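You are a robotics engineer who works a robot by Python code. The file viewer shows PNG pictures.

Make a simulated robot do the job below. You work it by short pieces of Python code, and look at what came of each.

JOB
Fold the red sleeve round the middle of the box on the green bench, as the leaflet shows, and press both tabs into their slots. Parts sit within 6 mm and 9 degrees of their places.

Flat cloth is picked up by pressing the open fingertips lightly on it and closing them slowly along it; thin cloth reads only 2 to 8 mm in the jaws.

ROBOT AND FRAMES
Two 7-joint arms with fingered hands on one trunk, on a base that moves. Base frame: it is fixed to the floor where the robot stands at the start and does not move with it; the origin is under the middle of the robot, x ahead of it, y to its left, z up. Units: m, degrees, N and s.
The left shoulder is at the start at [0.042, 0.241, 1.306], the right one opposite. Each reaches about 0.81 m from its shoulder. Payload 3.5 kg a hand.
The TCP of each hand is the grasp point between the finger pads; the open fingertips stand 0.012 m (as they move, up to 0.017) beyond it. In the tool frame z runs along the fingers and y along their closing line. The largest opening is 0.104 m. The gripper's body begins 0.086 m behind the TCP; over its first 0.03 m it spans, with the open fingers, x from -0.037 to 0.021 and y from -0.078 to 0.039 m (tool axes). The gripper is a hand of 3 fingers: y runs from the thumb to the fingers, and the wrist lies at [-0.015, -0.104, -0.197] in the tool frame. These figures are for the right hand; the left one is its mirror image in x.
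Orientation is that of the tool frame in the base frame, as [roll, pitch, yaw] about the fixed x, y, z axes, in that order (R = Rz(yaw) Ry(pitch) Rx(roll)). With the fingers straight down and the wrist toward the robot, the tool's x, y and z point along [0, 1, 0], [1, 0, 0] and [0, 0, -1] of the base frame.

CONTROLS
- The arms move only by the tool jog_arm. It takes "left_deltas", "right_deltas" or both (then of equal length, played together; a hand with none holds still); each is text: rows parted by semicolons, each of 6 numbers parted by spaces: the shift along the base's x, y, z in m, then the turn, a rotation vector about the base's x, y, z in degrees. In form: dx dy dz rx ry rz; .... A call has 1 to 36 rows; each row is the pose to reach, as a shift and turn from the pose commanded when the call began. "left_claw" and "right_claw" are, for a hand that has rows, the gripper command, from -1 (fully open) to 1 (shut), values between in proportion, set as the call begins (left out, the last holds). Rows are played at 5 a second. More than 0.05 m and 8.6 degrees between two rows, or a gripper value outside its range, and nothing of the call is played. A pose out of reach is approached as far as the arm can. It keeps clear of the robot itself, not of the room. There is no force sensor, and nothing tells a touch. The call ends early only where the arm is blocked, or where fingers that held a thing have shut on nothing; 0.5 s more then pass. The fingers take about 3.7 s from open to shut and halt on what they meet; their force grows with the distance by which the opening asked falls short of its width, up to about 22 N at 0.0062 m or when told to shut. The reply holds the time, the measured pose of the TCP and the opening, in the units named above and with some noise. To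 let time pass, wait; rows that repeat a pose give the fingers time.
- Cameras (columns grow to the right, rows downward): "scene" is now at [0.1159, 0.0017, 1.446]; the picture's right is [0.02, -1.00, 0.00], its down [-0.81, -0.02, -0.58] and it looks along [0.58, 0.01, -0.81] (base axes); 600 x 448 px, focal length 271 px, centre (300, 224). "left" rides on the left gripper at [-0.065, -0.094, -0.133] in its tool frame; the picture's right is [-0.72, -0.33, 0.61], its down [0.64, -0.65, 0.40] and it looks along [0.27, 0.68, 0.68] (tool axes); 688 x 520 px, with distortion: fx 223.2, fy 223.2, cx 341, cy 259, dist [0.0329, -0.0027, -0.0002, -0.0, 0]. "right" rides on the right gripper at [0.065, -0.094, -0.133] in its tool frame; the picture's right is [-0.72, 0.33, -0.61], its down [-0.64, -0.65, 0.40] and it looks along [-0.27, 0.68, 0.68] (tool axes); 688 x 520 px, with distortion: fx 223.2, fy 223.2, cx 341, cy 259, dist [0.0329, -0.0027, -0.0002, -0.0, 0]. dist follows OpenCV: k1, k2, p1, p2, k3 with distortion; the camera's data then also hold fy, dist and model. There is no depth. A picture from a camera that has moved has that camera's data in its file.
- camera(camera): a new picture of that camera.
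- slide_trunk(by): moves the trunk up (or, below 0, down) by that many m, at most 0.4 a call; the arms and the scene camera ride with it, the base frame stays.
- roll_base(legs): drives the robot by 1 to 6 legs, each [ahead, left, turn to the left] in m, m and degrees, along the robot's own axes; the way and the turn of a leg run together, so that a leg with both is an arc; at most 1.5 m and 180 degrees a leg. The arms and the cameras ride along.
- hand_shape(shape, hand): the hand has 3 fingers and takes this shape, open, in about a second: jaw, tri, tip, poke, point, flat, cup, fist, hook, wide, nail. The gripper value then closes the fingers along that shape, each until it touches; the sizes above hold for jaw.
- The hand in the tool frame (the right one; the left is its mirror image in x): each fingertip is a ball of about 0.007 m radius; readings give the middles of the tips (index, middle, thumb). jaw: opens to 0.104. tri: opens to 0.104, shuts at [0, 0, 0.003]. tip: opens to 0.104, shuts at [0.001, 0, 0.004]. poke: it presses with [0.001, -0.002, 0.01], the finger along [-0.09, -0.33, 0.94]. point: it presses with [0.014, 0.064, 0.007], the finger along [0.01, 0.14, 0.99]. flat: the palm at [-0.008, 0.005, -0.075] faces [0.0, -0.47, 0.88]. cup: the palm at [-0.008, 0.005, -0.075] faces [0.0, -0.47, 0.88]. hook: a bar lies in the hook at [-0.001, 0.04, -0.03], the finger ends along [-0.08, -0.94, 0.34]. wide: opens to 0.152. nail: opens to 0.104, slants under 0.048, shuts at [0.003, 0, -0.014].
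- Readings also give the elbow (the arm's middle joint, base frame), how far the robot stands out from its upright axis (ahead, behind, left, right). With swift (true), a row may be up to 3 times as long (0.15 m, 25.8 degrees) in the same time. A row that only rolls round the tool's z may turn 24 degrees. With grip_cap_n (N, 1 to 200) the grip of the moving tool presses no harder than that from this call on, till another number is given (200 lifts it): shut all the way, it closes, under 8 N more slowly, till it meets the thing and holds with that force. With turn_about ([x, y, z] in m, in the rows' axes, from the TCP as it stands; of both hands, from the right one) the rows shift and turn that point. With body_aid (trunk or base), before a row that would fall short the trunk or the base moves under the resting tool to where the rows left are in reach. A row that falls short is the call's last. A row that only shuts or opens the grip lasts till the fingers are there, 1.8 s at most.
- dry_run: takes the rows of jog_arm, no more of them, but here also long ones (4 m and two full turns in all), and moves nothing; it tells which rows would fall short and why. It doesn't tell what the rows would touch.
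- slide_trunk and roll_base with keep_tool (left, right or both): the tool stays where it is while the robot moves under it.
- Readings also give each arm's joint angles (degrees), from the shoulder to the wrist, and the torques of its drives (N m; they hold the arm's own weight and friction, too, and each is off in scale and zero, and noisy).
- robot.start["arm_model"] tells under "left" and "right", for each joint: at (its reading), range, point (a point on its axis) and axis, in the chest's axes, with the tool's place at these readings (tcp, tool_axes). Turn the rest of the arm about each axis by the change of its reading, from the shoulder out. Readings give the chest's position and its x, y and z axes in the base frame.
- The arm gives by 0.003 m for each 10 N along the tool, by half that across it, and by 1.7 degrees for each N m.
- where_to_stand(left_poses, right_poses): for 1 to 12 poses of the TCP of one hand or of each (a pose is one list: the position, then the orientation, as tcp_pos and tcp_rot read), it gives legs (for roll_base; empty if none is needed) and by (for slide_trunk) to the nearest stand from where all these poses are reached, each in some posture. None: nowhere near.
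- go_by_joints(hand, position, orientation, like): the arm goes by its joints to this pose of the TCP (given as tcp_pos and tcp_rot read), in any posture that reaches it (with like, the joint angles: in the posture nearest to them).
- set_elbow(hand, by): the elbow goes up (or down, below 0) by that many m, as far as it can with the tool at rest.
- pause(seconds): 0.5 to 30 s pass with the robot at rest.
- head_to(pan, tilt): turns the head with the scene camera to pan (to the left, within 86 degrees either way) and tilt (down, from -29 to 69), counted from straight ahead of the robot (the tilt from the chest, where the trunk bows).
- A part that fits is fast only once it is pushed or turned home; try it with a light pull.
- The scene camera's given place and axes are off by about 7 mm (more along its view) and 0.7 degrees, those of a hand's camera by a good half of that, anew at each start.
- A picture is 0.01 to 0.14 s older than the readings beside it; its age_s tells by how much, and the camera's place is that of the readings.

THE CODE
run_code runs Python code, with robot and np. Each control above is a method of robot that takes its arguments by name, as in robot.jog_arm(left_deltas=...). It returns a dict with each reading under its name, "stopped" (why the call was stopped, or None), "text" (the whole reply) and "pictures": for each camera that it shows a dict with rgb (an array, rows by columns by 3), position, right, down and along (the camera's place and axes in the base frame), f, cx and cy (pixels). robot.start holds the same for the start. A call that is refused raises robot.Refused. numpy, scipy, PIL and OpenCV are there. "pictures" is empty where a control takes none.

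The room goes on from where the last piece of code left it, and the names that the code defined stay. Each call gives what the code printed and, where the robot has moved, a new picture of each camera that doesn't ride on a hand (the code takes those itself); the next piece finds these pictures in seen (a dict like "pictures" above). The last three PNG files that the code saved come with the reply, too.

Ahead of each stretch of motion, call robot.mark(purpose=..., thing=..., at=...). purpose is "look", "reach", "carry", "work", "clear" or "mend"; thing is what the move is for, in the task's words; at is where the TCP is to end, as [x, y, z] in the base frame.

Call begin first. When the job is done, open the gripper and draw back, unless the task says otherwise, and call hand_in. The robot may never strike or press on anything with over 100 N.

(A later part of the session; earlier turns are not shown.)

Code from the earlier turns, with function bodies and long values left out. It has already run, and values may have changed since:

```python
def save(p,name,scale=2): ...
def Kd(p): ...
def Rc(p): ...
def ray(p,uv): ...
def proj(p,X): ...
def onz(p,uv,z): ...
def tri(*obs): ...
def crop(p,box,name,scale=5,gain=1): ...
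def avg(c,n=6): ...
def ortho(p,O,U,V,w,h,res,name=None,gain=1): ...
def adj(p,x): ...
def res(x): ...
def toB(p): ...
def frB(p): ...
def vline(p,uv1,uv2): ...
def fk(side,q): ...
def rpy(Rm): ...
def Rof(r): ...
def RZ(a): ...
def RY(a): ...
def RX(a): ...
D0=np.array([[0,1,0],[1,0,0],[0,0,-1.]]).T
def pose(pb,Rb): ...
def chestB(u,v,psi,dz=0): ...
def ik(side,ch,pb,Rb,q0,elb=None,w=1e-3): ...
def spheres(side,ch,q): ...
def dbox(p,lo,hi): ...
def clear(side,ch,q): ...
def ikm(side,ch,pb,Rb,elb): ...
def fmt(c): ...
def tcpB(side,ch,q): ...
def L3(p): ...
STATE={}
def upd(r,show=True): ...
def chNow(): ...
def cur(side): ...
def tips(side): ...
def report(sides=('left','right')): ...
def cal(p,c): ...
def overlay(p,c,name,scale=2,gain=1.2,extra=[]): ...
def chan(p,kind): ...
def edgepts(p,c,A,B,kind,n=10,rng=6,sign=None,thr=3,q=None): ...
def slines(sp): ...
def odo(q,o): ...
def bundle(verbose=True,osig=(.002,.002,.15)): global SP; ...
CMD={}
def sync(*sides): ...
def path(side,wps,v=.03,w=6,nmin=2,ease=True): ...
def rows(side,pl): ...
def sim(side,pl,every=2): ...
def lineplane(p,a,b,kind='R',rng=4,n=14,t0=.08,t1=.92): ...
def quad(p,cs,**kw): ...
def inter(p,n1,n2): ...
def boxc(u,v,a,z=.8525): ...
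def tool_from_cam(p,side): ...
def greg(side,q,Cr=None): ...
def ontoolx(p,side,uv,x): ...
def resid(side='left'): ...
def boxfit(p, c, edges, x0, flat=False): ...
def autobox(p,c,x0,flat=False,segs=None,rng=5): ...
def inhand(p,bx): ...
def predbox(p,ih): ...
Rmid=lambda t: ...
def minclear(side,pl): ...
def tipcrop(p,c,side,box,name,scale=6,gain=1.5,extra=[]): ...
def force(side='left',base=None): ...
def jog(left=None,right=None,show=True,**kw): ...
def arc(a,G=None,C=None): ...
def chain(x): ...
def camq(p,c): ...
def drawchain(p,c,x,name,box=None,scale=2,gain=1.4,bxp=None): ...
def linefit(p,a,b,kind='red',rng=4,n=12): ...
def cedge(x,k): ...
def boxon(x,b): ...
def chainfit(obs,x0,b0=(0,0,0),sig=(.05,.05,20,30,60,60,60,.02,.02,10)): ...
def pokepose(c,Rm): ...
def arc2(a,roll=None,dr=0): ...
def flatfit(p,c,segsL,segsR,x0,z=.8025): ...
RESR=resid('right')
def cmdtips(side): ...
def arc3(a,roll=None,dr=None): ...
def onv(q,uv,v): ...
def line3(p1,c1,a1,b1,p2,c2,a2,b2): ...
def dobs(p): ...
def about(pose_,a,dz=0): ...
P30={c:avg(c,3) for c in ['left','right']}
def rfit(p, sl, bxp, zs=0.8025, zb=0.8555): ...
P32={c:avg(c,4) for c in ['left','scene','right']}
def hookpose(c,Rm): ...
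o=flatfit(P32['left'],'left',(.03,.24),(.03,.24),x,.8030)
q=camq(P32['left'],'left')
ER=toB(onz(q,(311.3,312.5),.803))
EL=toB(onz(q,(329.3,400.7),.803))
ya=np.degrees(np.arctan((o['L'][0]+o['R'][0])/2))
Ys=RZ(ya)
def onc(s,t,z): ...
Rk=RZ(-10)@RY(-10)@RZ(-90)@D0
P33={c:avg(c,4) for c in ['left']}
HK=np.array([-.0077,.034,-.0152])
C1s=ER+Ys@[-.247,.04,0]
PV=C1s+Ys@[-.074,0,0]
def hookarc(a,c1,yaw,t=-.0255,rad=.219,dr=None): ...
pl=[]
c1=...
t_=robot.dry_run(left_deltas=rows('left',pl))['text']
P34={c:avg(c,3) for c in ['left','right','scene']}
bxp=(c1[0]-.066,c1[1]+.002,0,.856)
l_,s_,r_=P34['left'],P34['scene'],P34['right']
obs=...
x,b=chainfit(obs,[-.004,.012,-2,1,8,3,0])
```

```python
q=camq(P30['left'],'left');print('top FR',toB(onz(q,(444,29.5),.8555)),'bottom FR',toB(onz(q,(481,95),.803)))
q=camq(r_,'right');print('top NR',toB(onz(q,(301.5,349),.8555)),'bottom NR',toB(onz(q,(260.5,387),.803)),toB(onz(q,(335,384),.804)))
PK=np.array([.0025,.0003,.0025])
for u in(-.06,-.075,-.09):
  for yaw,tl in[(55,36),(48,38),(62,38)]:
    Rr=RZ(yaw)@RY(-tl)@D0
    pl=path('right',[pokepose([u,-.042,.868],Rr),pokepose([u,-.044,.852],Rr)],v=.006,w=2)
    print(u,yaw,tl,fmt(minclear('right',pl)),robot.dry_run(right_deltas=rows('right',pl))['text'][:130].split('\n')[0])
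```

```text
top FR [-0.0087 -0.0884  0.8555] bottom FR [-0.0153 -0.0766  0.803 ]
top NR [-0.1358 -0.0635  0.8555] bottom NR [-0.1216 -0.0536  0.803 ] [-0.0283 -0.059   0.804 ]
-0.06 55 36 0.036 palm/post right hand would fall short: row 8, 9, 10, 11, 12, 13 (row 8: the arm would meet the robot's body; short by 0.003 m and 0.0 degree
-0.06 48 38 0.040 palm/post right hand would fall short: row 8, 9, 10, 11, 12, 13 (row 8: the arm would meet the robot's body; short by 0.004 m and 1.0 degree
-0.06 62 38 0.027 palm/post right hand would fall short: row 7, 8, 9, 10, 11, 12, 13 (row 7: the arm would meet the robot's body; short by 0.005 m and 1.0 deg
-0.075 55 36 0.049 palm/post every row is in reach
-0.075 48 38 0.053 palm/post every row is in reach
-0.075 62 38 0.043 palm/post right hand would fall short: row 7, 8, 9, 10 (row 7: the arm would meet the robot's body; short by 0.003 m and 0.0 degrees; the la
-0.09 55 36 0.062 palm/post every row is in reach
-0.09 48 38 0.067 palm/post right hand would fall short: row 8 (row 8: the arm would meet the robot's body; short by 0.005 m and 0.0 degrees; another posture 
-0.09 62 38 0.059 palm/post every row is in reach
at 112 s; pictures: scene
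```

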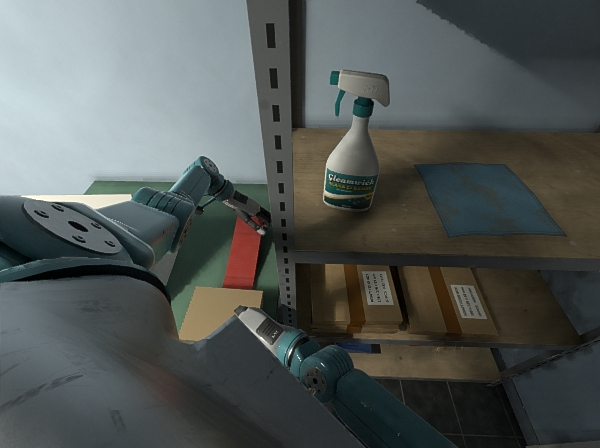

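```python
Rr=RZ(55)@RY(-36)@D0
robot.mark(purpose='work',thing='box',at=L3(frB([-.078,-.042,.86])))
pl=path('right',[pokepose([-.081,-.041,.871],Rr),pokepose([-.079,-.0415,.864],Rr),pokepose([-.079,-.0425,.858],Rr)],v=.006,w=2)
t_=robot.dry_run(right_deltas=rows('right',pl))['text'];assert t_.startswith('every'),t_
r=jog(right=pl);print(force('right',RESR))
c1=np.array([-.0062,.011,.8015]);ya=-1.8
Rk=RZ(-91.8)@D0
robot.mark(purpose='work',thing='red sleeve',at=L3(frB(hookpose(hookarc(100,c1,ya),Rk)[0])))
print(hookpose(hookarc(11.3,c1,ya,t=-.0325,rad=.2215),Rk)[0],CMD['left'][0])
aa=[12.5,15,19,24,30,36,42,48,53,57,59.3,60]
pl=[hookpose(hookarc(a,c1,ya,t=-.0325+.004*(a-11)/49,rad=.2215),Rk) for a in aa]
sim('left',pl,3);assert minclear('left',pl)[0]>.03
assert force('right',RESR)[2]>2
r=jog(left=pl);print(force(),force('right',RESR))
P35={c:avg(c,3) for c in ['left','right','scene']}
x=[c1[0],c1[1],ya,0,45,20,2];bxp=(-.070,.0165,-1.8,.856)
drawchain(P35['left'],'left',x,'b.png',bxp=bxp);drawchain(P35['right'],'right',x,'a.png',(170,130,520,430),4,1.3,bxp=bxp);drawchain(P35['scene'],'scene',x,'c.png',(150,150,300,350),5,1.6,bxp=bxp)
```

```text
t 115.0 base [-0.433  -0.1576] -39.6 chest [-0.4171 -0.1724  1.3051]
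right tcp [-0.078  -0.0418  0.8629] y [0.465 0.657 0.593] z [ 0.339  0.487 -0.805] w 0.0003 
   q [43.1, -15.0, -106.8, 59.9, 13.9, 5.9, 31.1] tau [6.39, -5.89, 3.85, 3.51, 0.05, 0.48, 0.05] 
   elbow [-0.3573 -0.3987  1.0822] 0.054 palm/post tips [[-0.0781, -0.0389, 0.8605], [-0.0888, -0.0722, 0.8985], [-0.0982, -0.0596, 0.8937]]
[-0.3 -0.8  1.9]
[0.2202 0.0054 0.8208] [0.2201 0.0048 0.8203]
  0 [0.219 0.006 0.825] [  29.   41.   16.   33.   65.  -82. -103.] 0.0 [-0.024  0.08   1.116] 0.064 fore/leaf
  3 [0.207 0.007 0.868] [ 18.  42.  21.  55.  68. -88. -90.] 0.0 [-0.053  0.109  1.1  ] 0.049 fore/leaf
  6 [0.17  0.009 0.926] [  5.  42.  29.  78.  72. -95. -77.] 0.0 [-0.088  0.143  1.091] 0.046 fore/leaf
  9 [0.128 0.012 0.964] [  -4.   40.   37.   95.   75. -100.  -68.] 0.0 [-0.119  0.163  1.084] 0.063 fore/leaf
  11 [0.118 0.013 0.971] [  -5.   40.   39.   98.   76. -100.  -66.] 0.0 [-0.125  0.166  1.082] 0.068 fore/leaf
every row is in reach
left fingertips at the last pose, as now bent (base frame): [[0.678, -0.075, 0.985], [0.696, -0.073, 0.979], [0.643, -0.103, 1.01]]
Traceback (most recent call last):
  File "code74", line 13, in <module>
    assert force('right',RESR)[2]>2
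           ^^^^^^^^^^^^^^^^^^^^^^^^
AssertionError
at 115 s; pictures: scene
```

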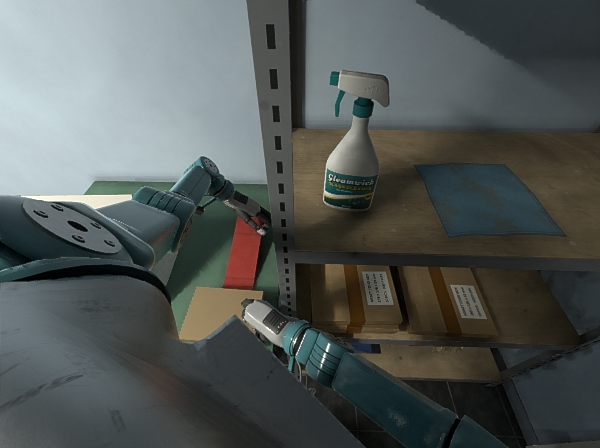

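```python
plr=[(CMD['right'][0]+np.array([0,-.0012,-.0025])*min(1,(i+1)/2),Rr) for i in range(len(pl))]
t_=robot.dry_run(right_deltas=rows('right',plr),left_deltas=rows('left',pl))['text'];assert t_.startswith('every'),t_
r=jog(left=pl,right=plr);print(force(),force('right',RESR))
P35={c:avg(c,3) for c in ['left','right','scene']}
x=[c1[0],c1[1],ya,0,45,20,2];bxp=(-.070,.0165,-1.8,.856)
drawchain(P35['left'],'left',x,'b.png',bxp=bxp);drawchain(P35['right'],'right',x,'a.png',(170,130,520,430),4,1.3,bxp=bxp);drawchain(P35['scene'],'scene',x,'c.png',(150,150,300,350),5,1.6,bxp=bxp)
```

```text
t 117.9 base [-0.433  -0.1576] -39.6 chest [-0.4169 -0.1708  1.3054]
left tcp [0.1206 0.0121 0.9693] y [-0.03  -1.     0.002] z [-0.002 -0.002 -1.   ] w 0.0399 
   q [-7.2, 41.9, 37.3, 97.5, 78.4, -97.1, -65.8] tau [3.48, 9.89, 4.11, 3.8, 0.64, 0.07, 0.03] 
   elbow [-0.1235  0.1764  1.0917] 0.066 fore/leaf tips [[0.112, -0.0204, 0.9856], [0.1288, -0.0252, 0.9792], [0.0696, -0.0354, 1.0102]]
right tcp [-0.0771 -0.0449  0.8606] y [0.465 0.655 0.596] z [ 0.341  0.489 -0.803] w 0.0003 
   q [43.2, -15.0, -107.0, 59.5, 13.9, 6.4, 31.2] tau [6.54, -5.14, 3.14, 2.5, 0.03, 0.06, -0.02] 
   elbow [-0.3545 -0.4003  1.079 ] 0.054 palm/post tips [[-0.0776, -0.0418, 0.8581], [-0.0881, -0.0753, 0.8961], [-0.0974, -0.0627, 0.8913]]
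[ 1.3  0.1 -0.9] [-1.5 -1.3  4.6]
at 118 s; pictures: scene, b.png, a.png, c.png
```

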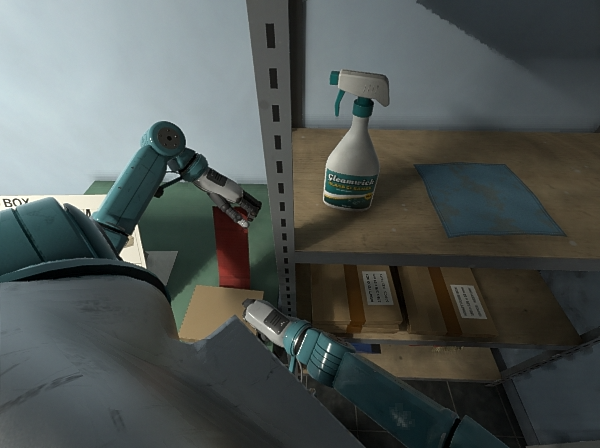

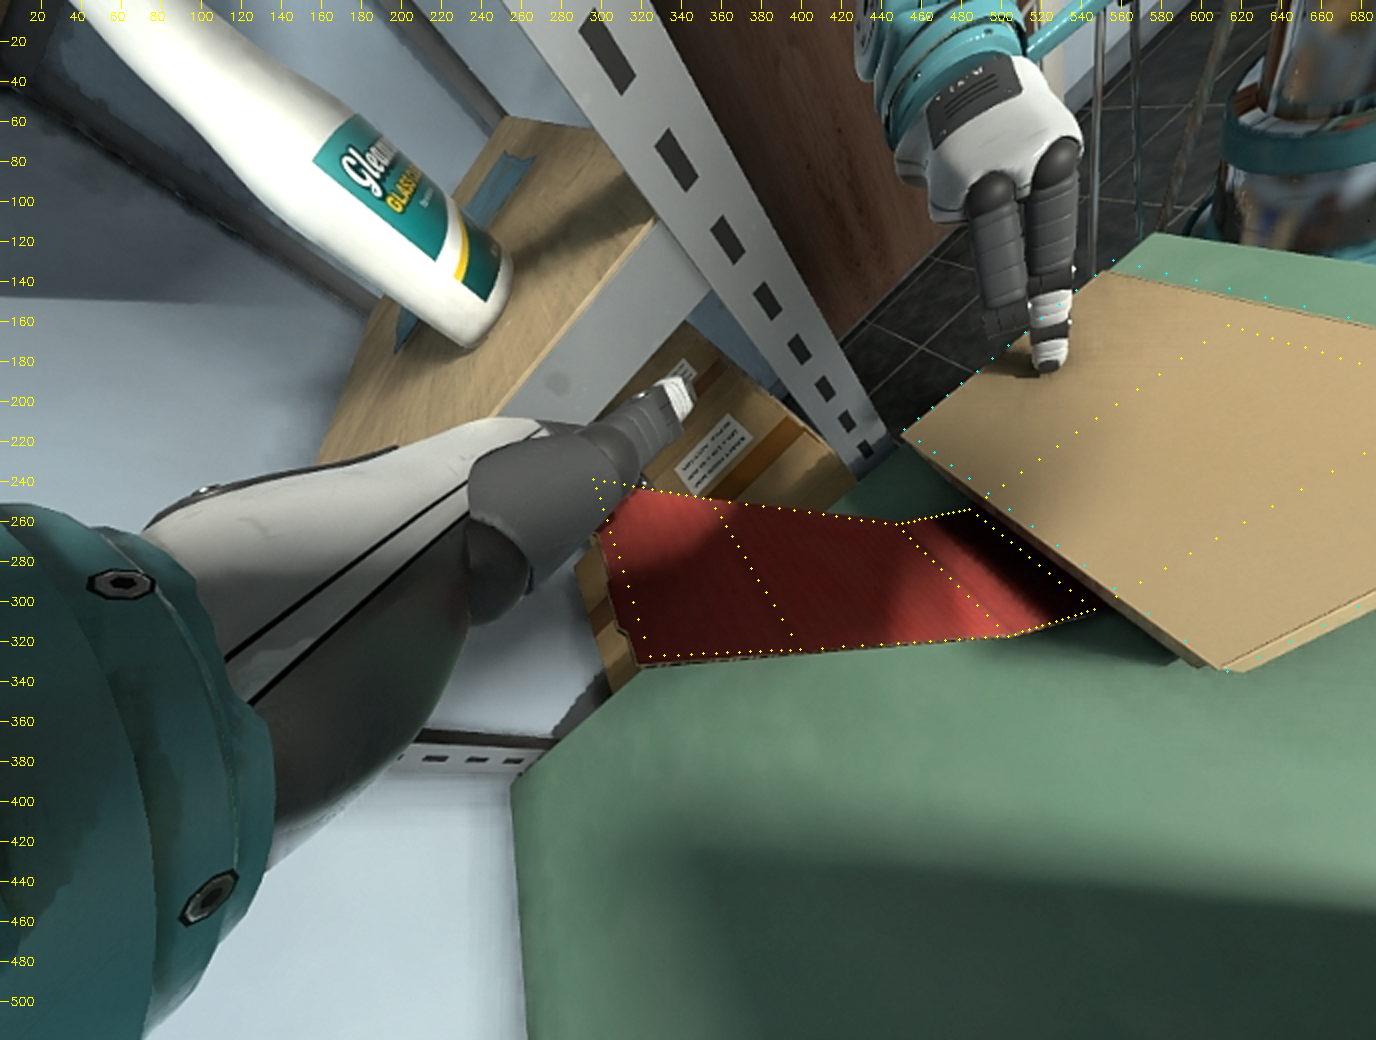

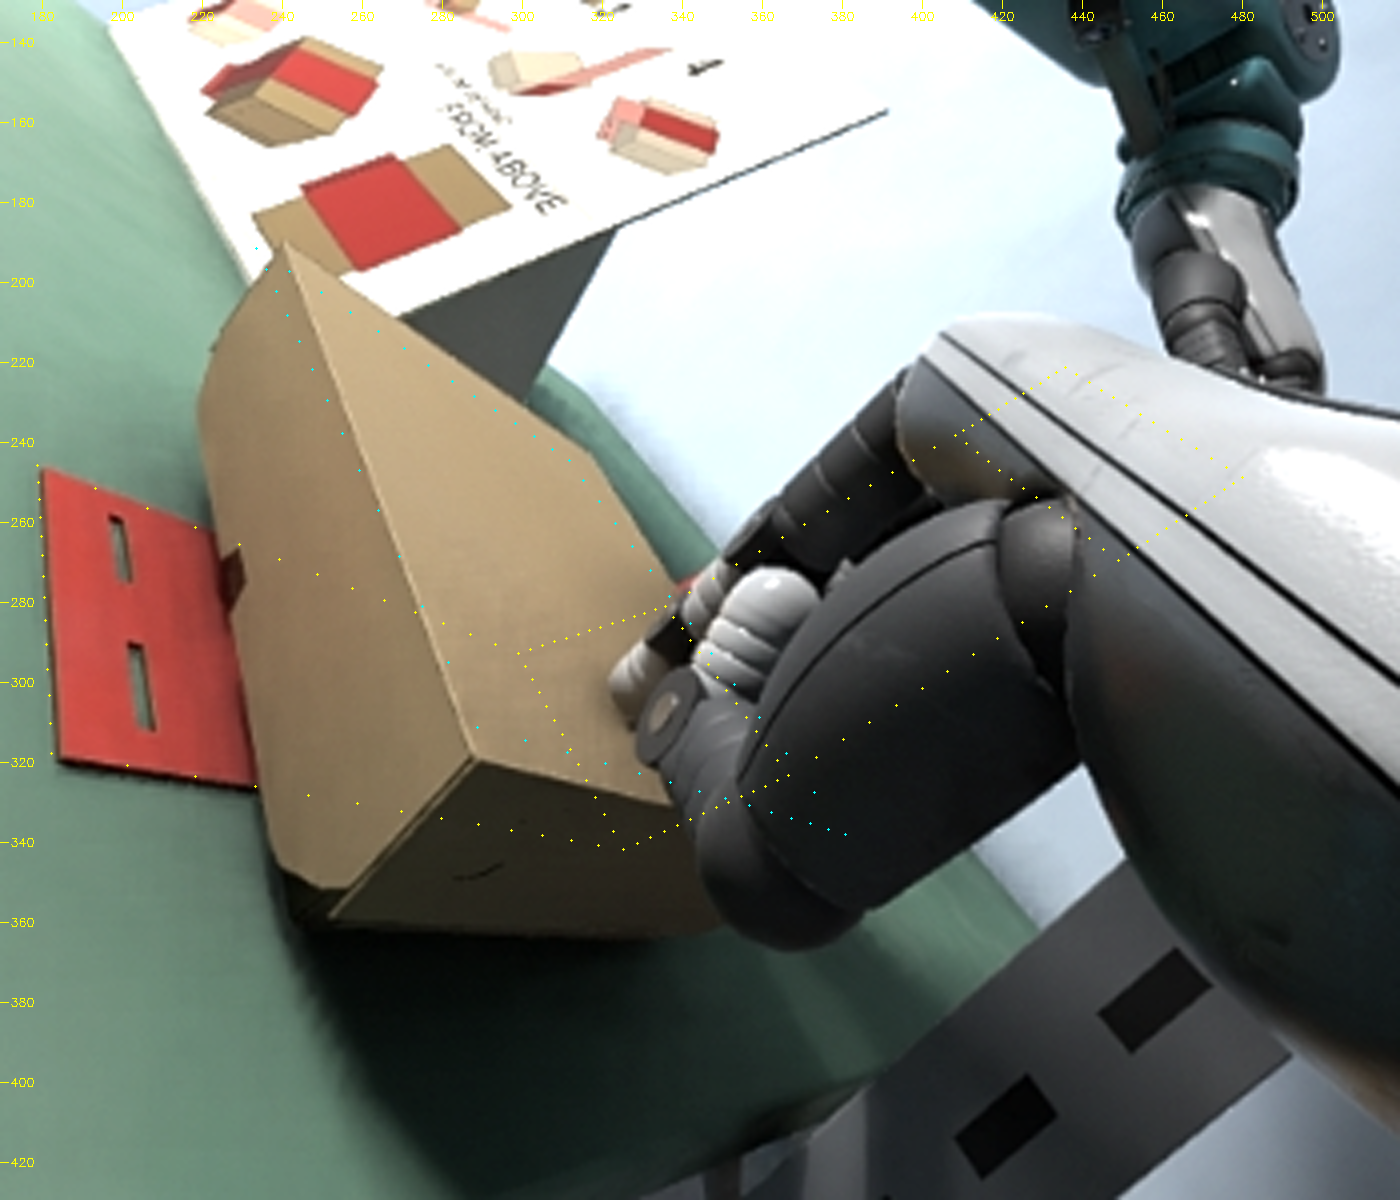

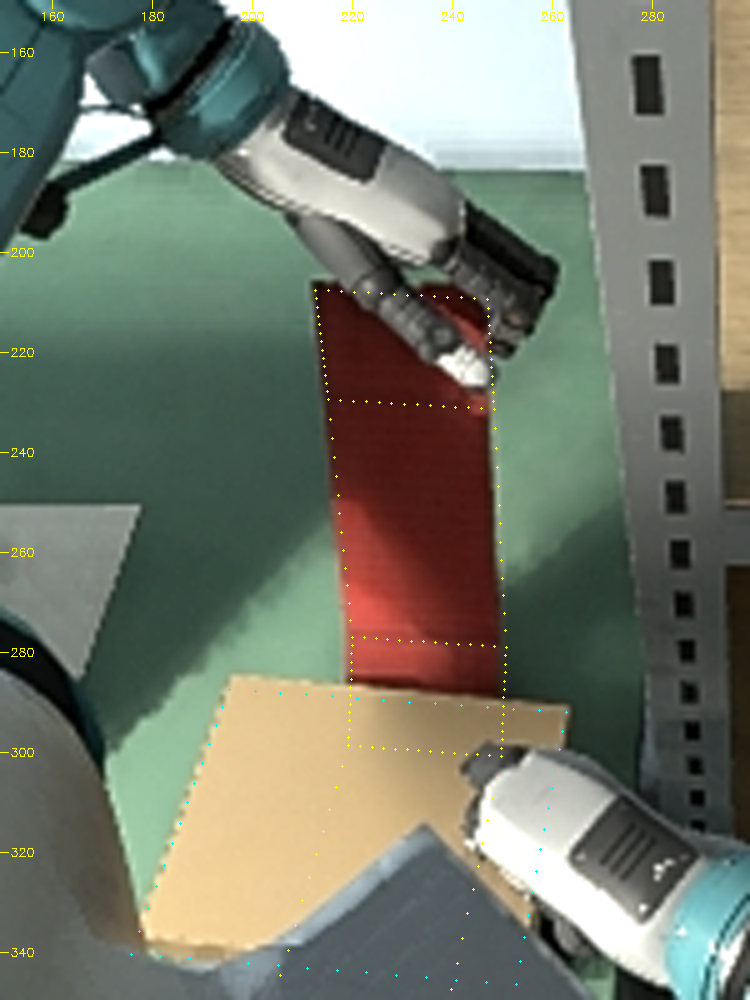

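```python
HM=np.array([.0092,.038,-.009])
def hookcfg(a1,a2,a3,s,t,tip=None,off=.0085):
    tip=HK if tip is None else tip
    o,Rm,l=chain([c1[0],c1[1],ya,0,a1,a2,a3])[3]
    return (o+Rm@[s,t,-off]-Rk@tip,Rk)
print(hookcfg(46,19,0,.029,-.0285)[0],CMD['left'][0])
wp=[hookcfg(58,19,1,.029,-.0275),hookcfg(70,19,2,.029,-.026),hookcfg(80,19,2,.029,-.023),hookcfg(88.5,21,2,.029,-.019),hookcfg(88.5,35,3,.029,-.013),hookcfg(88.5,48,3,.029,-.008)]
pl=path('left',wp,v=.022)
sim('left',pl,3)
def handpts(side,pose_,shape):
    s=1 if side=='right' else -1;p_,Rm=pose_
    o=[([.008,.035,-.075],.014),([-.012,.035,-.072],.014),([0,0,-.095],.026),([-.005,-.03,-.115],.028),([-.015,-.06,-.145],.036),([-.015,-.104,-.197],.046),([.065,-.094,-.133],.02),([.012,-.025,-.075],.016)]
    if shape=='hook':o+=[([.0077,.034,-.015],.008),([-.0092,.038,-.009],.008),([.008,.05,-.02],.009),([-.01,.053,-.014],.009),([.008,.064,-.036],.009),([-.01,.066,-.033],.009),([.049,.049,-.042],.008),([.042,.03,-.048],.01),([.03,0,-.06],.013)]
    if shape=='poke':o+=[([.0025,0,.0025],.007),([.005,.015,-.033],.009),([-.012,.015,-.03],.009),([.01,-.028,-.035],.01),([.015,-.04,-.06],.013)]
    if shape=='jaw':o+=[([.006,.047,.004],.007),([-.011,.047,.004],.007),([.006,.052,-.03],.009),([-.011,.06,-.03],.009),([0,-.047,.003],.007),([0,-.045,-.025],.01),([0,-.04,-.05],.013)]
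    return np.array([p_+Rm@(np.array(a)*[s,1,1]) for a,r_ in o]),np.array([r_ for a,r_ in o])
def hh(pL,pR,sl='hook',sr='poke'):
    A,ra=handpts('left',pL,sl);B,rb=handpts('right',pR,sr);return round((np.linalg.norm(A[:,None]-B[None],axis=2)-ra[:,None]-rb[None]).min(),3)
print([hh(a,cur('right')) for a in pl]);print([hh(hookcfg(88.5,a,3,.03,-.005),cur('right')) for a in(55,65,75,90)])
assert min(hh(a,cur('right')) for a in pl)>.008 and robot.dry_run(left_deltas=rows('left',pl))['text'].startswith('every')
r=jog(left=pl);print(force(),force('right',RESR))
P36={c:avg(c,3) for c in ['left','right','scene']}
x=[c1[0],c1[1],ya,0,88.5,48,3]
drawchain(P36['left'],'left',x,'b.png',bxp=bxp);drawchain(P36['right'],'right',x,'a.png',(140,60,490,400),3,1.3,bxp=bxp)
```

```text
[0.1178 0.0126 0.9715] [0.1184 0.0126 0.9706]
  0 [0.112 0.013 0.974] [ -9.  41.  39. 100.  79. -98. -65.] 0.0 [-0.129  0.18   1.09 ] 0.070 palm/board
  3 [0.061 0.016 0.997] [ -16.   37.   46.  114.   81. -102.  -59.] 0.0 [-0.167  0.191  1.082] 0.077 palm/post
  6 [0.001 0.021 1.005] [ -24.   29.   54.  127.   83. -104.  -56.] 0.0 [-0.219  0.195  1.073] 0.078 palm/post
  9 [-0.058  0.03   0.995] [ -32.   19.   59.  136.   84. -105.  -59.] 0.0 [-0.285  0.19   1.07 ] 0.093 palm/post
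  12 [-0.105  0.039  0.966] [ -39.    8.   59.  139.   81. -103.  -70.] 0.0 [-0.351  0.172  1.076] 0.122 palm/post
  13 [-0.11   0.04   0.961] [ -40.    6.   59.  139.   80. -102.  -71.] 0.0 [-0.358  0.169  1.078] 0.126 palm/post
every row is in reach
left fingertips at the last pose, as now bent (base frame): [[0.453, -0.125, 0.975], [0.471, -0.124, 0.969], [0.419, -0.153, 1.0]]
[np.float64(0.138), np.float64(0.131), np.float64(0.122), np.float64(0.114), np.float64(0.106), np.float64(0.1), np.float64(0.091), np.float64(0.081), np.float64(0.072), np.float64(0.062), np.float64(0.049), np.float64(0.038), np.float64(0.032), np.float64(0.03)]
[np.float64(0.03), np.float64(0.03), np.float64(0.038), np.float64(0.051)]
t 121.0 base [-0.433  -0.1576] -39.6 chest [-0.418  -0.1721  1.3059]
left tcp [-0.1072  0.0396  0.958 ] y [-0.03  -1.     0.002] z [-0.    -0.002 -1.   ] w 0.0399 
   q [-48.3, 12.2, 54.5, 138.3, 82.8, -90.9, -69.9] tau [-4.28, 3.83, 2.76, 3.07, 0.52, 0.18, -0.01] 
   elbow [-0.3616  0.2073  1.1122] 0.125 palm/post tips [[-0.1158, 0.007, 0.9743], [-0.0991, 0.0022, 0.968], [-0.1583, -0.0079, 0.9988]]
[-0.2  0.3  0.1] [-3.3 -3.9  6.7]
at 121 s; pictures: scene, b.png, a.png
```

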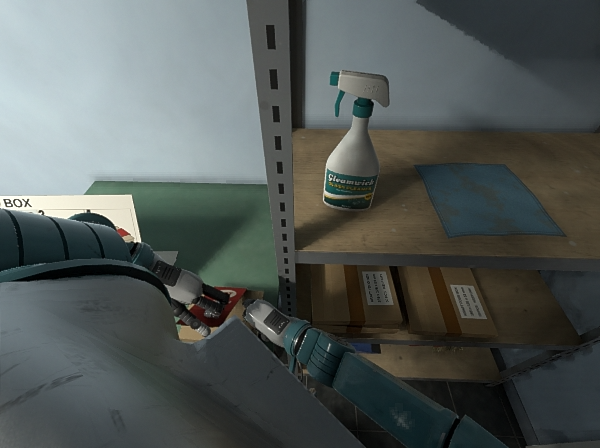

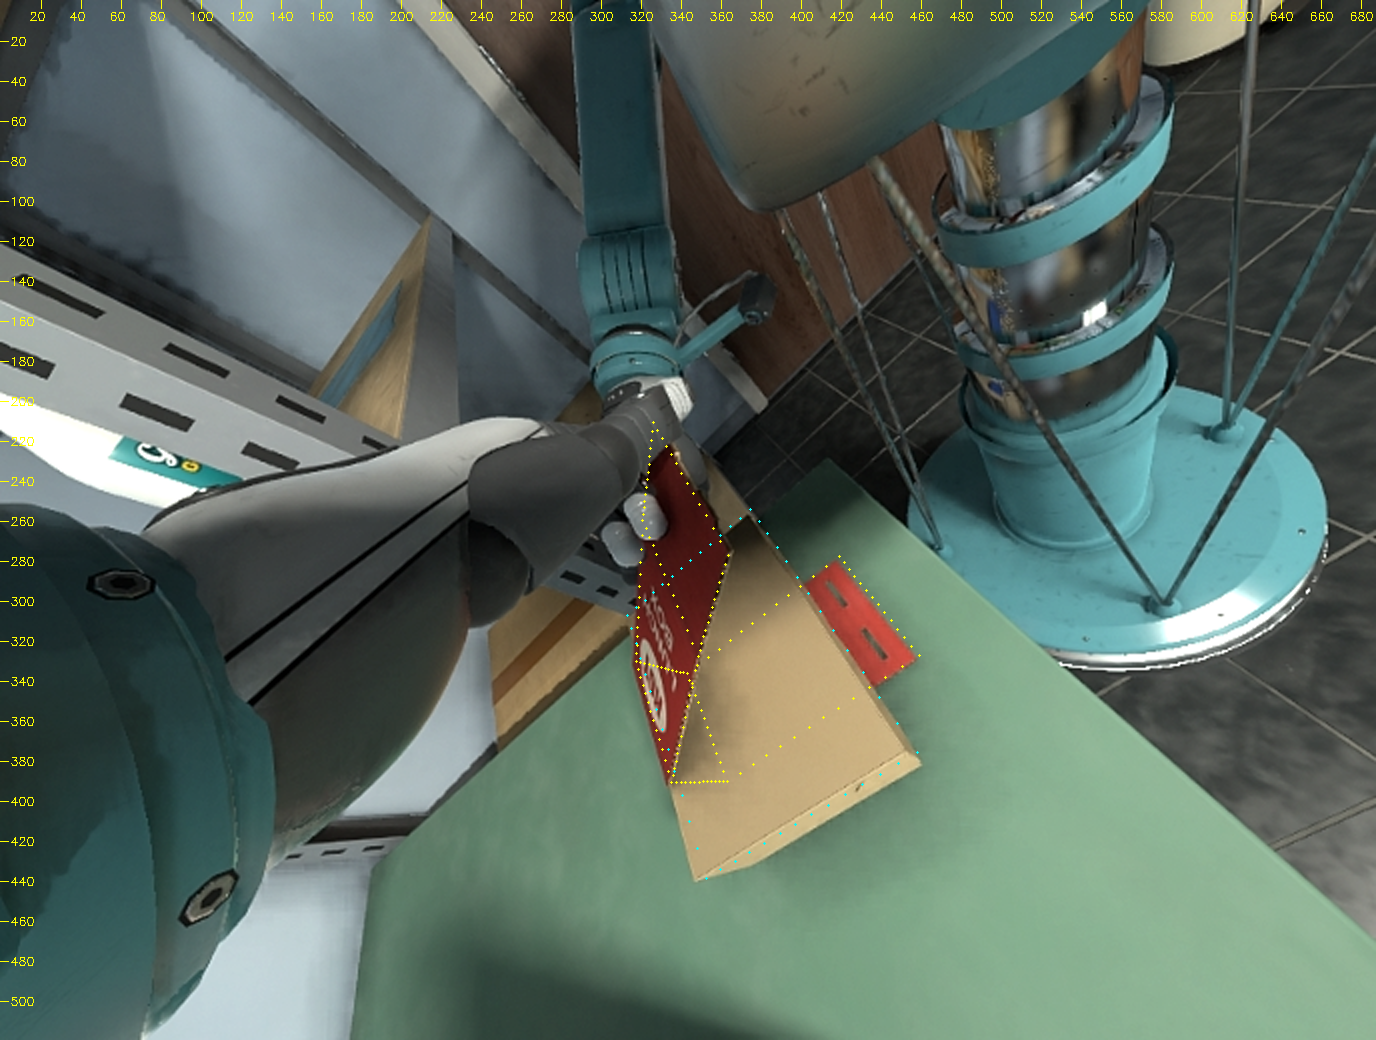

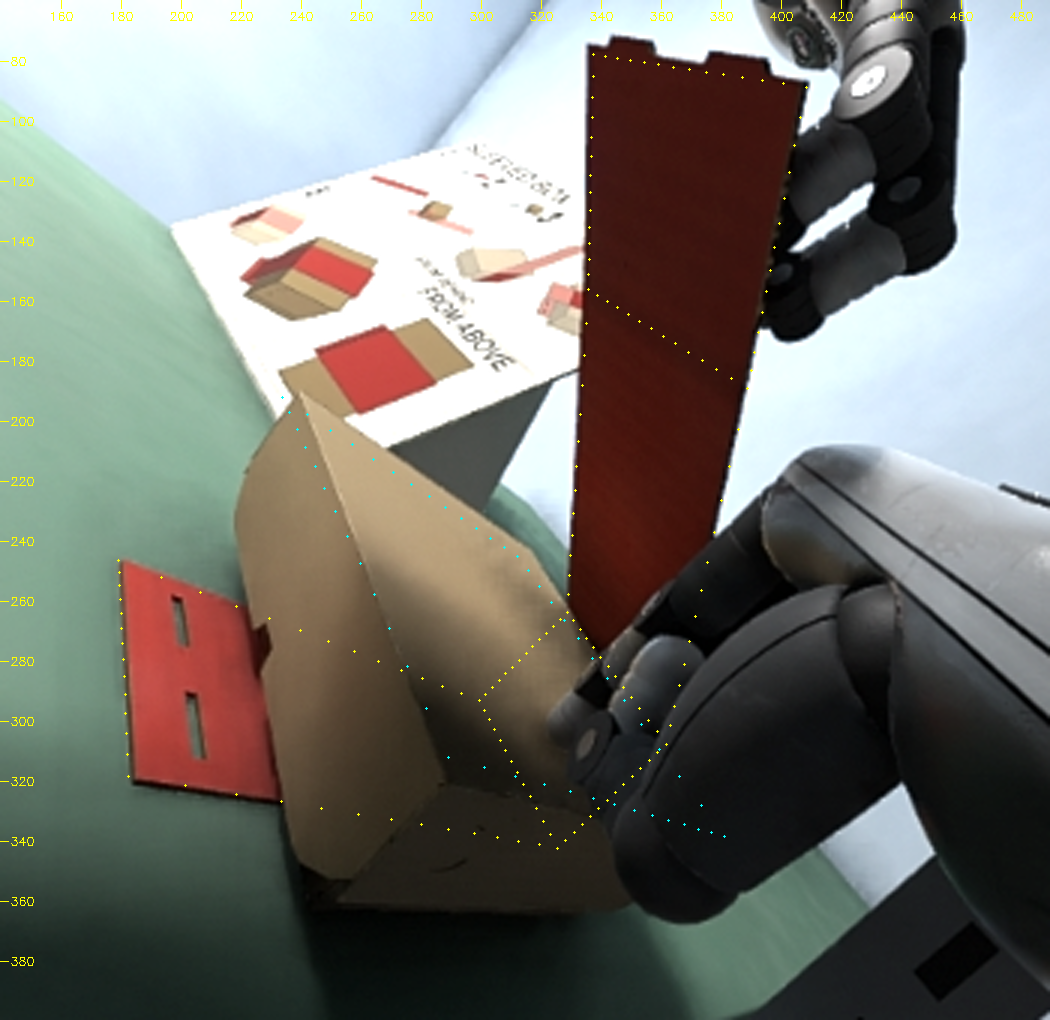

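```python
import inspect
pl_=avg('left',4);pr_=avg('right',4);ps_=avg('scene',4)
xx=[c1[0],c1[1],ya,0,88.5,48,3]
drawchain(pl_,'left',xx,'l.png',None,2,1.4,bxp=bxp)
drawchain(pr_,'right',xx,'r.png',None,2,1.4,bxp=bxp)
crop(ps_,(0,0,600,448),'s.png',2,1.3)
report()
```

```text
t 121.0 base [-0.433  -0.1576] -39.6 chest [-0.418  -0.1721  1.3059]
left tcp [-0.1072  0.0396  0.958 ] y [-0.03  -1.     0.002] z [-0.    -0.002 -1.   ] w 0.0399 
   q [-48.3, 12.2, 54.5, 138.3, 82.8, -90.9, -69.9] tau [-4.28, 3.83, 2.76, 3.07, 0.52, 0.18, -0.01] 
   elbow [-0.3616  0.2073  1.1122] 0.125 palm/post tips [[-0.1158, 0.007, 0.9743], [-0.0991, 0.0022, 0.968], [-0.1583, -0.0079, 0.9988]]
right tcp [-0.0772 -0.0445  0.8606] y [0.465 0.655 0.596] z [ 0.341  0.489 -0.803] w 0.0003 
   q [43.1, -15.1, -107.0, 59.1, 13.9, 6.6, 31.2] tau [5.79, -5.83, 2.89, 1.86, -0.01, 0.19, -0.01] 
   elbow [-0.356  -0.4001  1.0795] 0.053 palm/post tips [[-0.0777, -0.0415, 0.8581], [-0.0881, -0.075, 0.8961], [-0.0975, -0.0624, 0.8913]]
at 121 s; pictures: l.png, r.png, s.png
```

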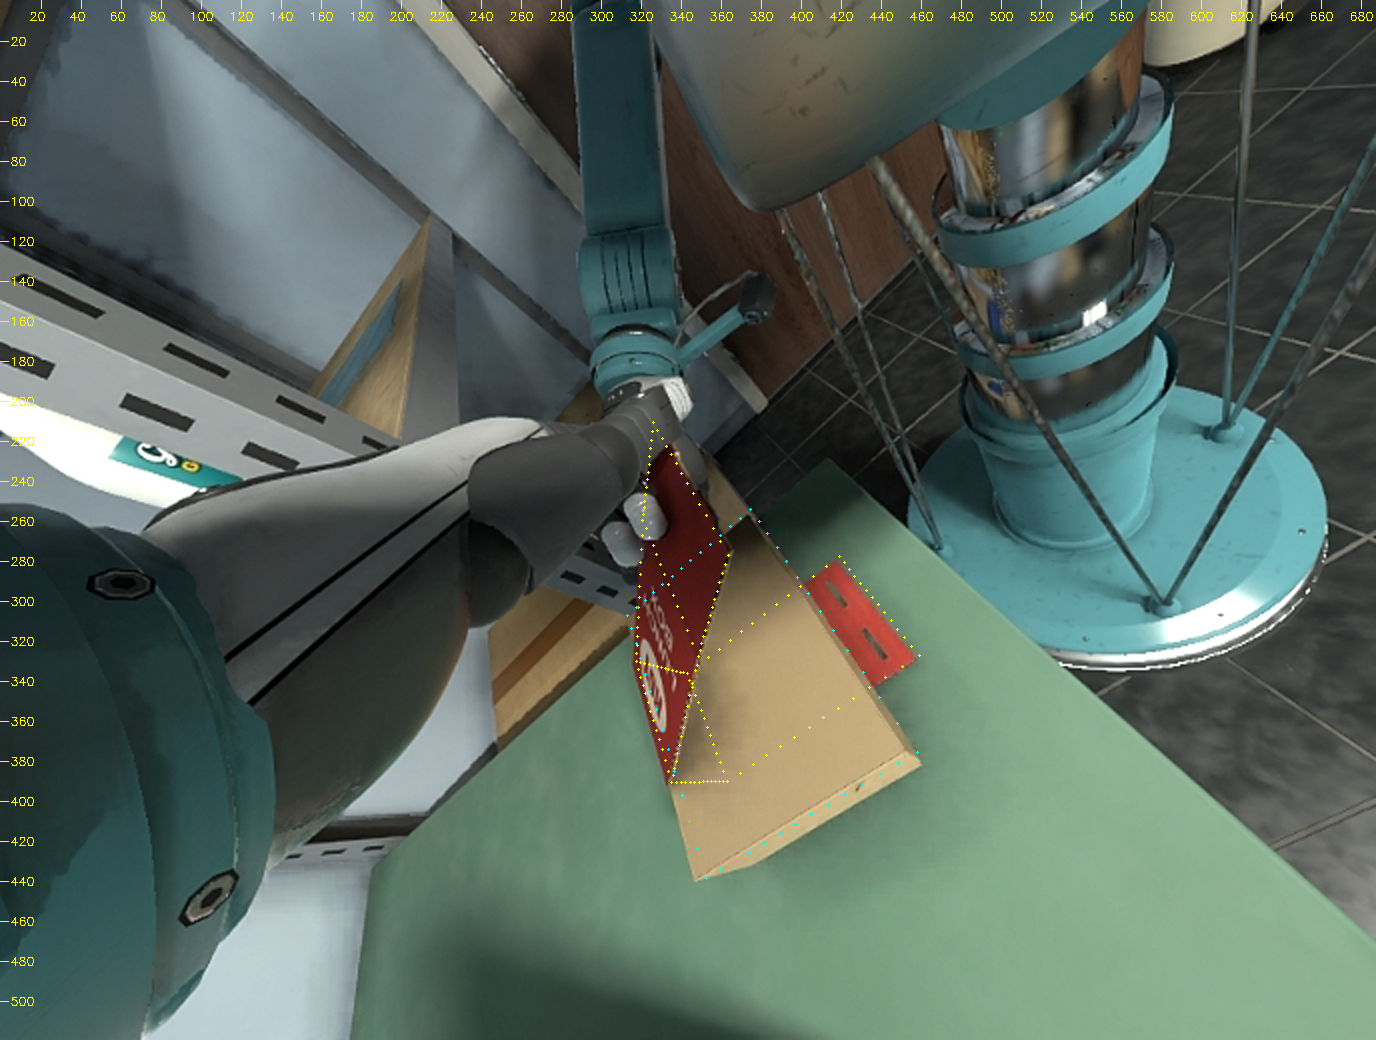

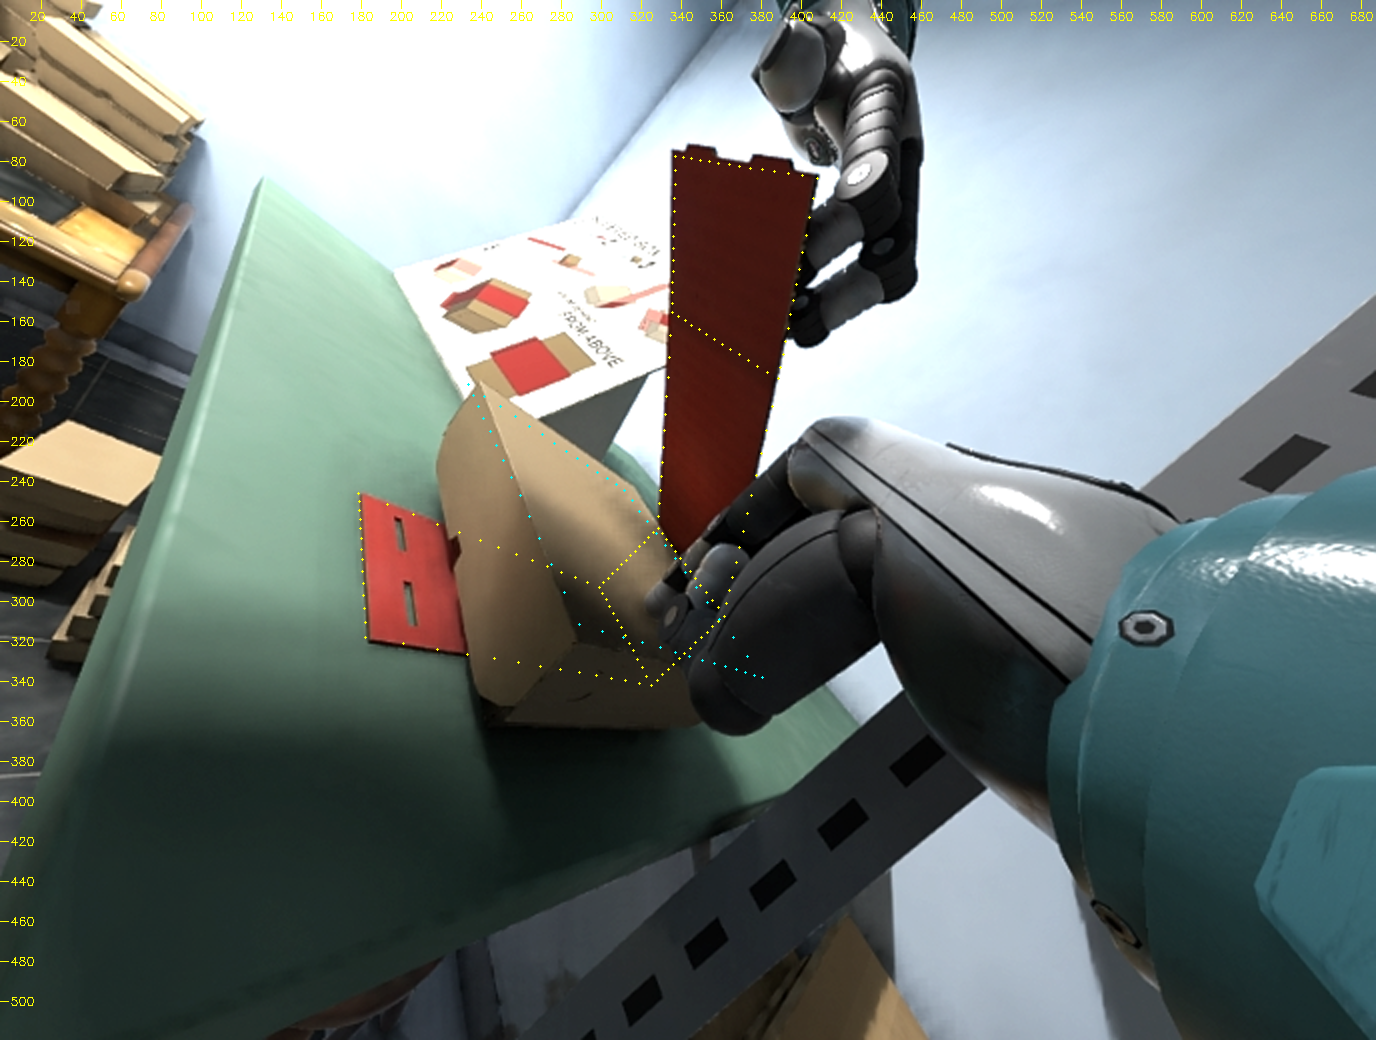

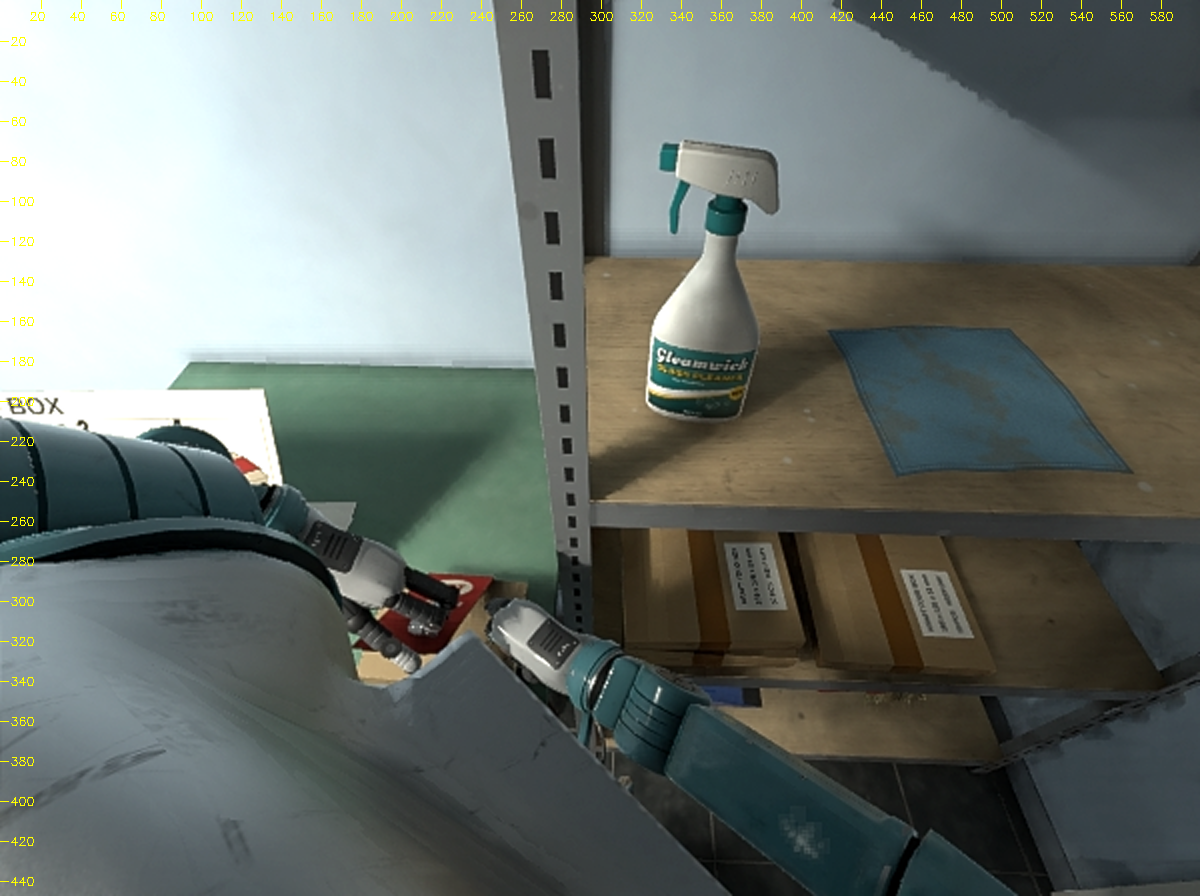

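```python
crop(pr_,(160,170,400,380),'r.png',6,1.8)
crop(pl_,(300,220,480,450),'l.png',6,1.5)
q=camq(pr_,'right')
for uv,z in [((226,262),.803),((233,325),.803),((226,262),.806),((239,190),.8555),((239,190),.862),((286,321),.8555),((286,321),.853)]:
    print(uv,z,toB(onz(q,uv,z)))
# right reach tests for pressing on top near c3
for tgt in [(-.11,-.015),(-.125,-.015),(-.13,-.005),(-.13,.015)]:
    for yaw,til in [(55,-36),(70,-36),(70,-25),(85,-30),(85,-45),(55,-50)]:
        Rm=RZ(yaw)@RY(til)@D0
        p0=CMD['right'][0]
        pl=[(p0+[0,0,.02],CMD['right'][1]),pokepose([tgt[0],tgt[1],.88],Rm),pokepose([tgt[0],tgt[1],.862],Rm)]
        print(tgt,yaw,til,robot.dry_run(right_deltas=rows('right',pl))['text'][:150],fmt(minclear('right',pl)))
```

```text
(226, 262) 0.803 [-0.1121  0.0563  0.803 ]
(233, 325) 0.803 [-0.1231 -0.0254  0.803 ]
(226, 262) 0.806 [-0.1152  0.0509  0.806 ]
(239, 190) 0.8555 [-0.1172  0.1262  0.8555]
(239, 190) 0.862 [-0.1297  0.0959  0.862 ]
(286, 321) 0.8555 [-0.1408 -0.0715  0.8555]
(286, 321) 0.853 [-0.137  -0.0686  0.853 ]
(-0.11, -0.015) 55 -36 right hand would fall short: row 3 (row 3: the arm would meet the robot's body; short by 0.009 m and 0.0 degrees; the last pose is in reach with the t 0.053 palm/post
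(-0.11, -0.015) 70 -36 right hand would fall short: row 3 (row 3: the arm would meet the robot's body; short by 0.018 m and 0.0 degrees; the last pose is in reach with the t 0.053 palm/post
(-0.11, -0.015) 70 -25 right hand would fall short: row 2, 3 (row 2: joint 2 at its end (1 is at the shoulder); short by 0.01 m and 4.0 degrees; the last pose is in reach wi 0.053 palm/post
(-0.11, -0.015) 85 -30 right hand would fall short: row 2, 3 (row 2: the arm would meet the robot's body; short by 0.021 m and 15.0 degrees; the last pose is in reach with t 0.049 palm/post
(-0.11, -0.015) 85 -45 right hand would fall short: row 2, 3 (row 2: the arm would meet the robot's body; short by 0.025 m and 19.0 degrees; the last pose is in reach with t 0.053 palm/post
(-0.11, -0.015) 55 -50 right hand would fall short: row 2, 3 (row 2: the arm would meet the robot's body; short by 0.015 m and 5.0 degrees; the last pose is in reach with th 0.053 palm/post
(-0.125, -0.015) 55 -36 every row is in reach
right fingertips at the last pose, as now bent (base frame): [[0.454, -0.147, 0.864], [0.456, -0.182, 0.901], [0.442, -0.174, 0. 0.053 palm/post
(-0.125, -0.015) 70 -36 every row is in reach
right fingertips at the last pose, as now bent (base frame): [[0.454, -0.147, 0.864], [0.465, -0.18, 0.901], [0.45, -0.176, 0.89 0.053 palm/post
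(-0.125, -0.015) 70 -25 right hand would fall short: row 2 (row 2: joint 2 at its end (1 is at the shoulder); short by 0.005 m and 2.0 degrees; the last pose is in reach with 0.053 palm/post
(-0.125, -0.015) 85 -30 right hand would fall short: row 2, 3 (row 2: the arm would meet the robot's body; short by 0.018 m and 10.0 degrees; the last pose is in reach with t 0.053 palm/post
(-0.125, -0.015) 85 -45 right hand would fall short: row 2, 3 (row 2: the arm would meet the robot's body; short by 0.027 m and 16.0 degrees; the last pose is in reach with t 0.053 palm/post
(-0.125, -0.015) 55 -50 right hand would fall short: row 3 (row 3: the arm would meet the robot's body; short by 0.018 m and 0.0 degrees; the last pose is in reach with the t 0.053 palm/post
(-0.13, -0.005) 55 -36 right hand would fall short: row 3 (row 3: the arm would meet the robot's body; short by 0.011 m and 0.0 degrees; the last pose is in reach with the t 0.053 palm/post
(-0.13, -0.005) 70 -36 right hand would fall short: row 3 (row 3: the arm would meet the robot's body; short by 0.011 m and 0.0 degrees; the last pose is in reach with the t 0.053 palm/post
(-0.13, -0.005) 70 -25 right hand would fall short: row 2, 3 (row 2: joint 2 at its end (1 is at the shoulder); short by 0.01 m and 3.0 degrees; the last pose is in reach wi 0.053 palm/post
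(-0.13, -0.005) 85 -30 right hand would fall short: row 2, 3 (row 2: the arm would meet the robot's body; short by 0.026 m and 13.0 degrees; the last pose is in reach with t 0.053 palm/post
(-0.13, -0.005) 85 -45 right hand would fall short: row 2, 3 (row 2: the arm would meet the robot's body; short by 0.035 m and 17.0 degrees; the last pose is in reach with t 0.053 palm/post
(-0.13, -0.005) 55 -50 right hand would fall short: row 3 (row 3: the arm would meet the robot's body; short by 0.018 m and 0.0 degrees; the last pose is in reach with the t 0.053 palm/post
(-0.13, 0.015) 55 -36 right hand would fall short: row 2, 3 (row 2: the arm would meet the robot's body; short by 0.038 m and 0.0 degrees; the last pose is in reach with th 0.053 palm/post
(-0.13, 0.015) 70 -36 right hand would fall short: row 2, 3 (row 2: the arm would meet the robot's body; short by 0.029 m and 6.0 degrees; the last pose is in reach with th 0.053 palm/post
(-0.13, 0.015) 70 -25 right hand would fall short: row 2, 3 (row 2: the arm would meet the robot's body; short by 0.031 m and 7.0 degrees; the last pose is in reach with th 0.053 palm/post
(-0.13, 0.015) 85 -30 right hand would fall short: row 2, 3 (row 2: the arm would meet the robot's body; short by 0.045 m and 17.0 degrees; the last pose is in reach with t 0.053 palm/post
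(-0.13, 0.015) 85 -45 right hand would fall short: row 2, 3 (row 2: the arm would meet the robot's body; short by 0.051 m and 21.0 degrees; the last pose is in reach with t 0.053 palm/post
(-0.13, 0.015) 55 -50 right hand would fall short: row 2, 3 (row 2: the arm would meet the robot's body; short by 0.047 m and 9.0 degrees; the last pose is in reach with th 0.053 palm/post
at 121 s; pictures: scene, r.png, l.png
```

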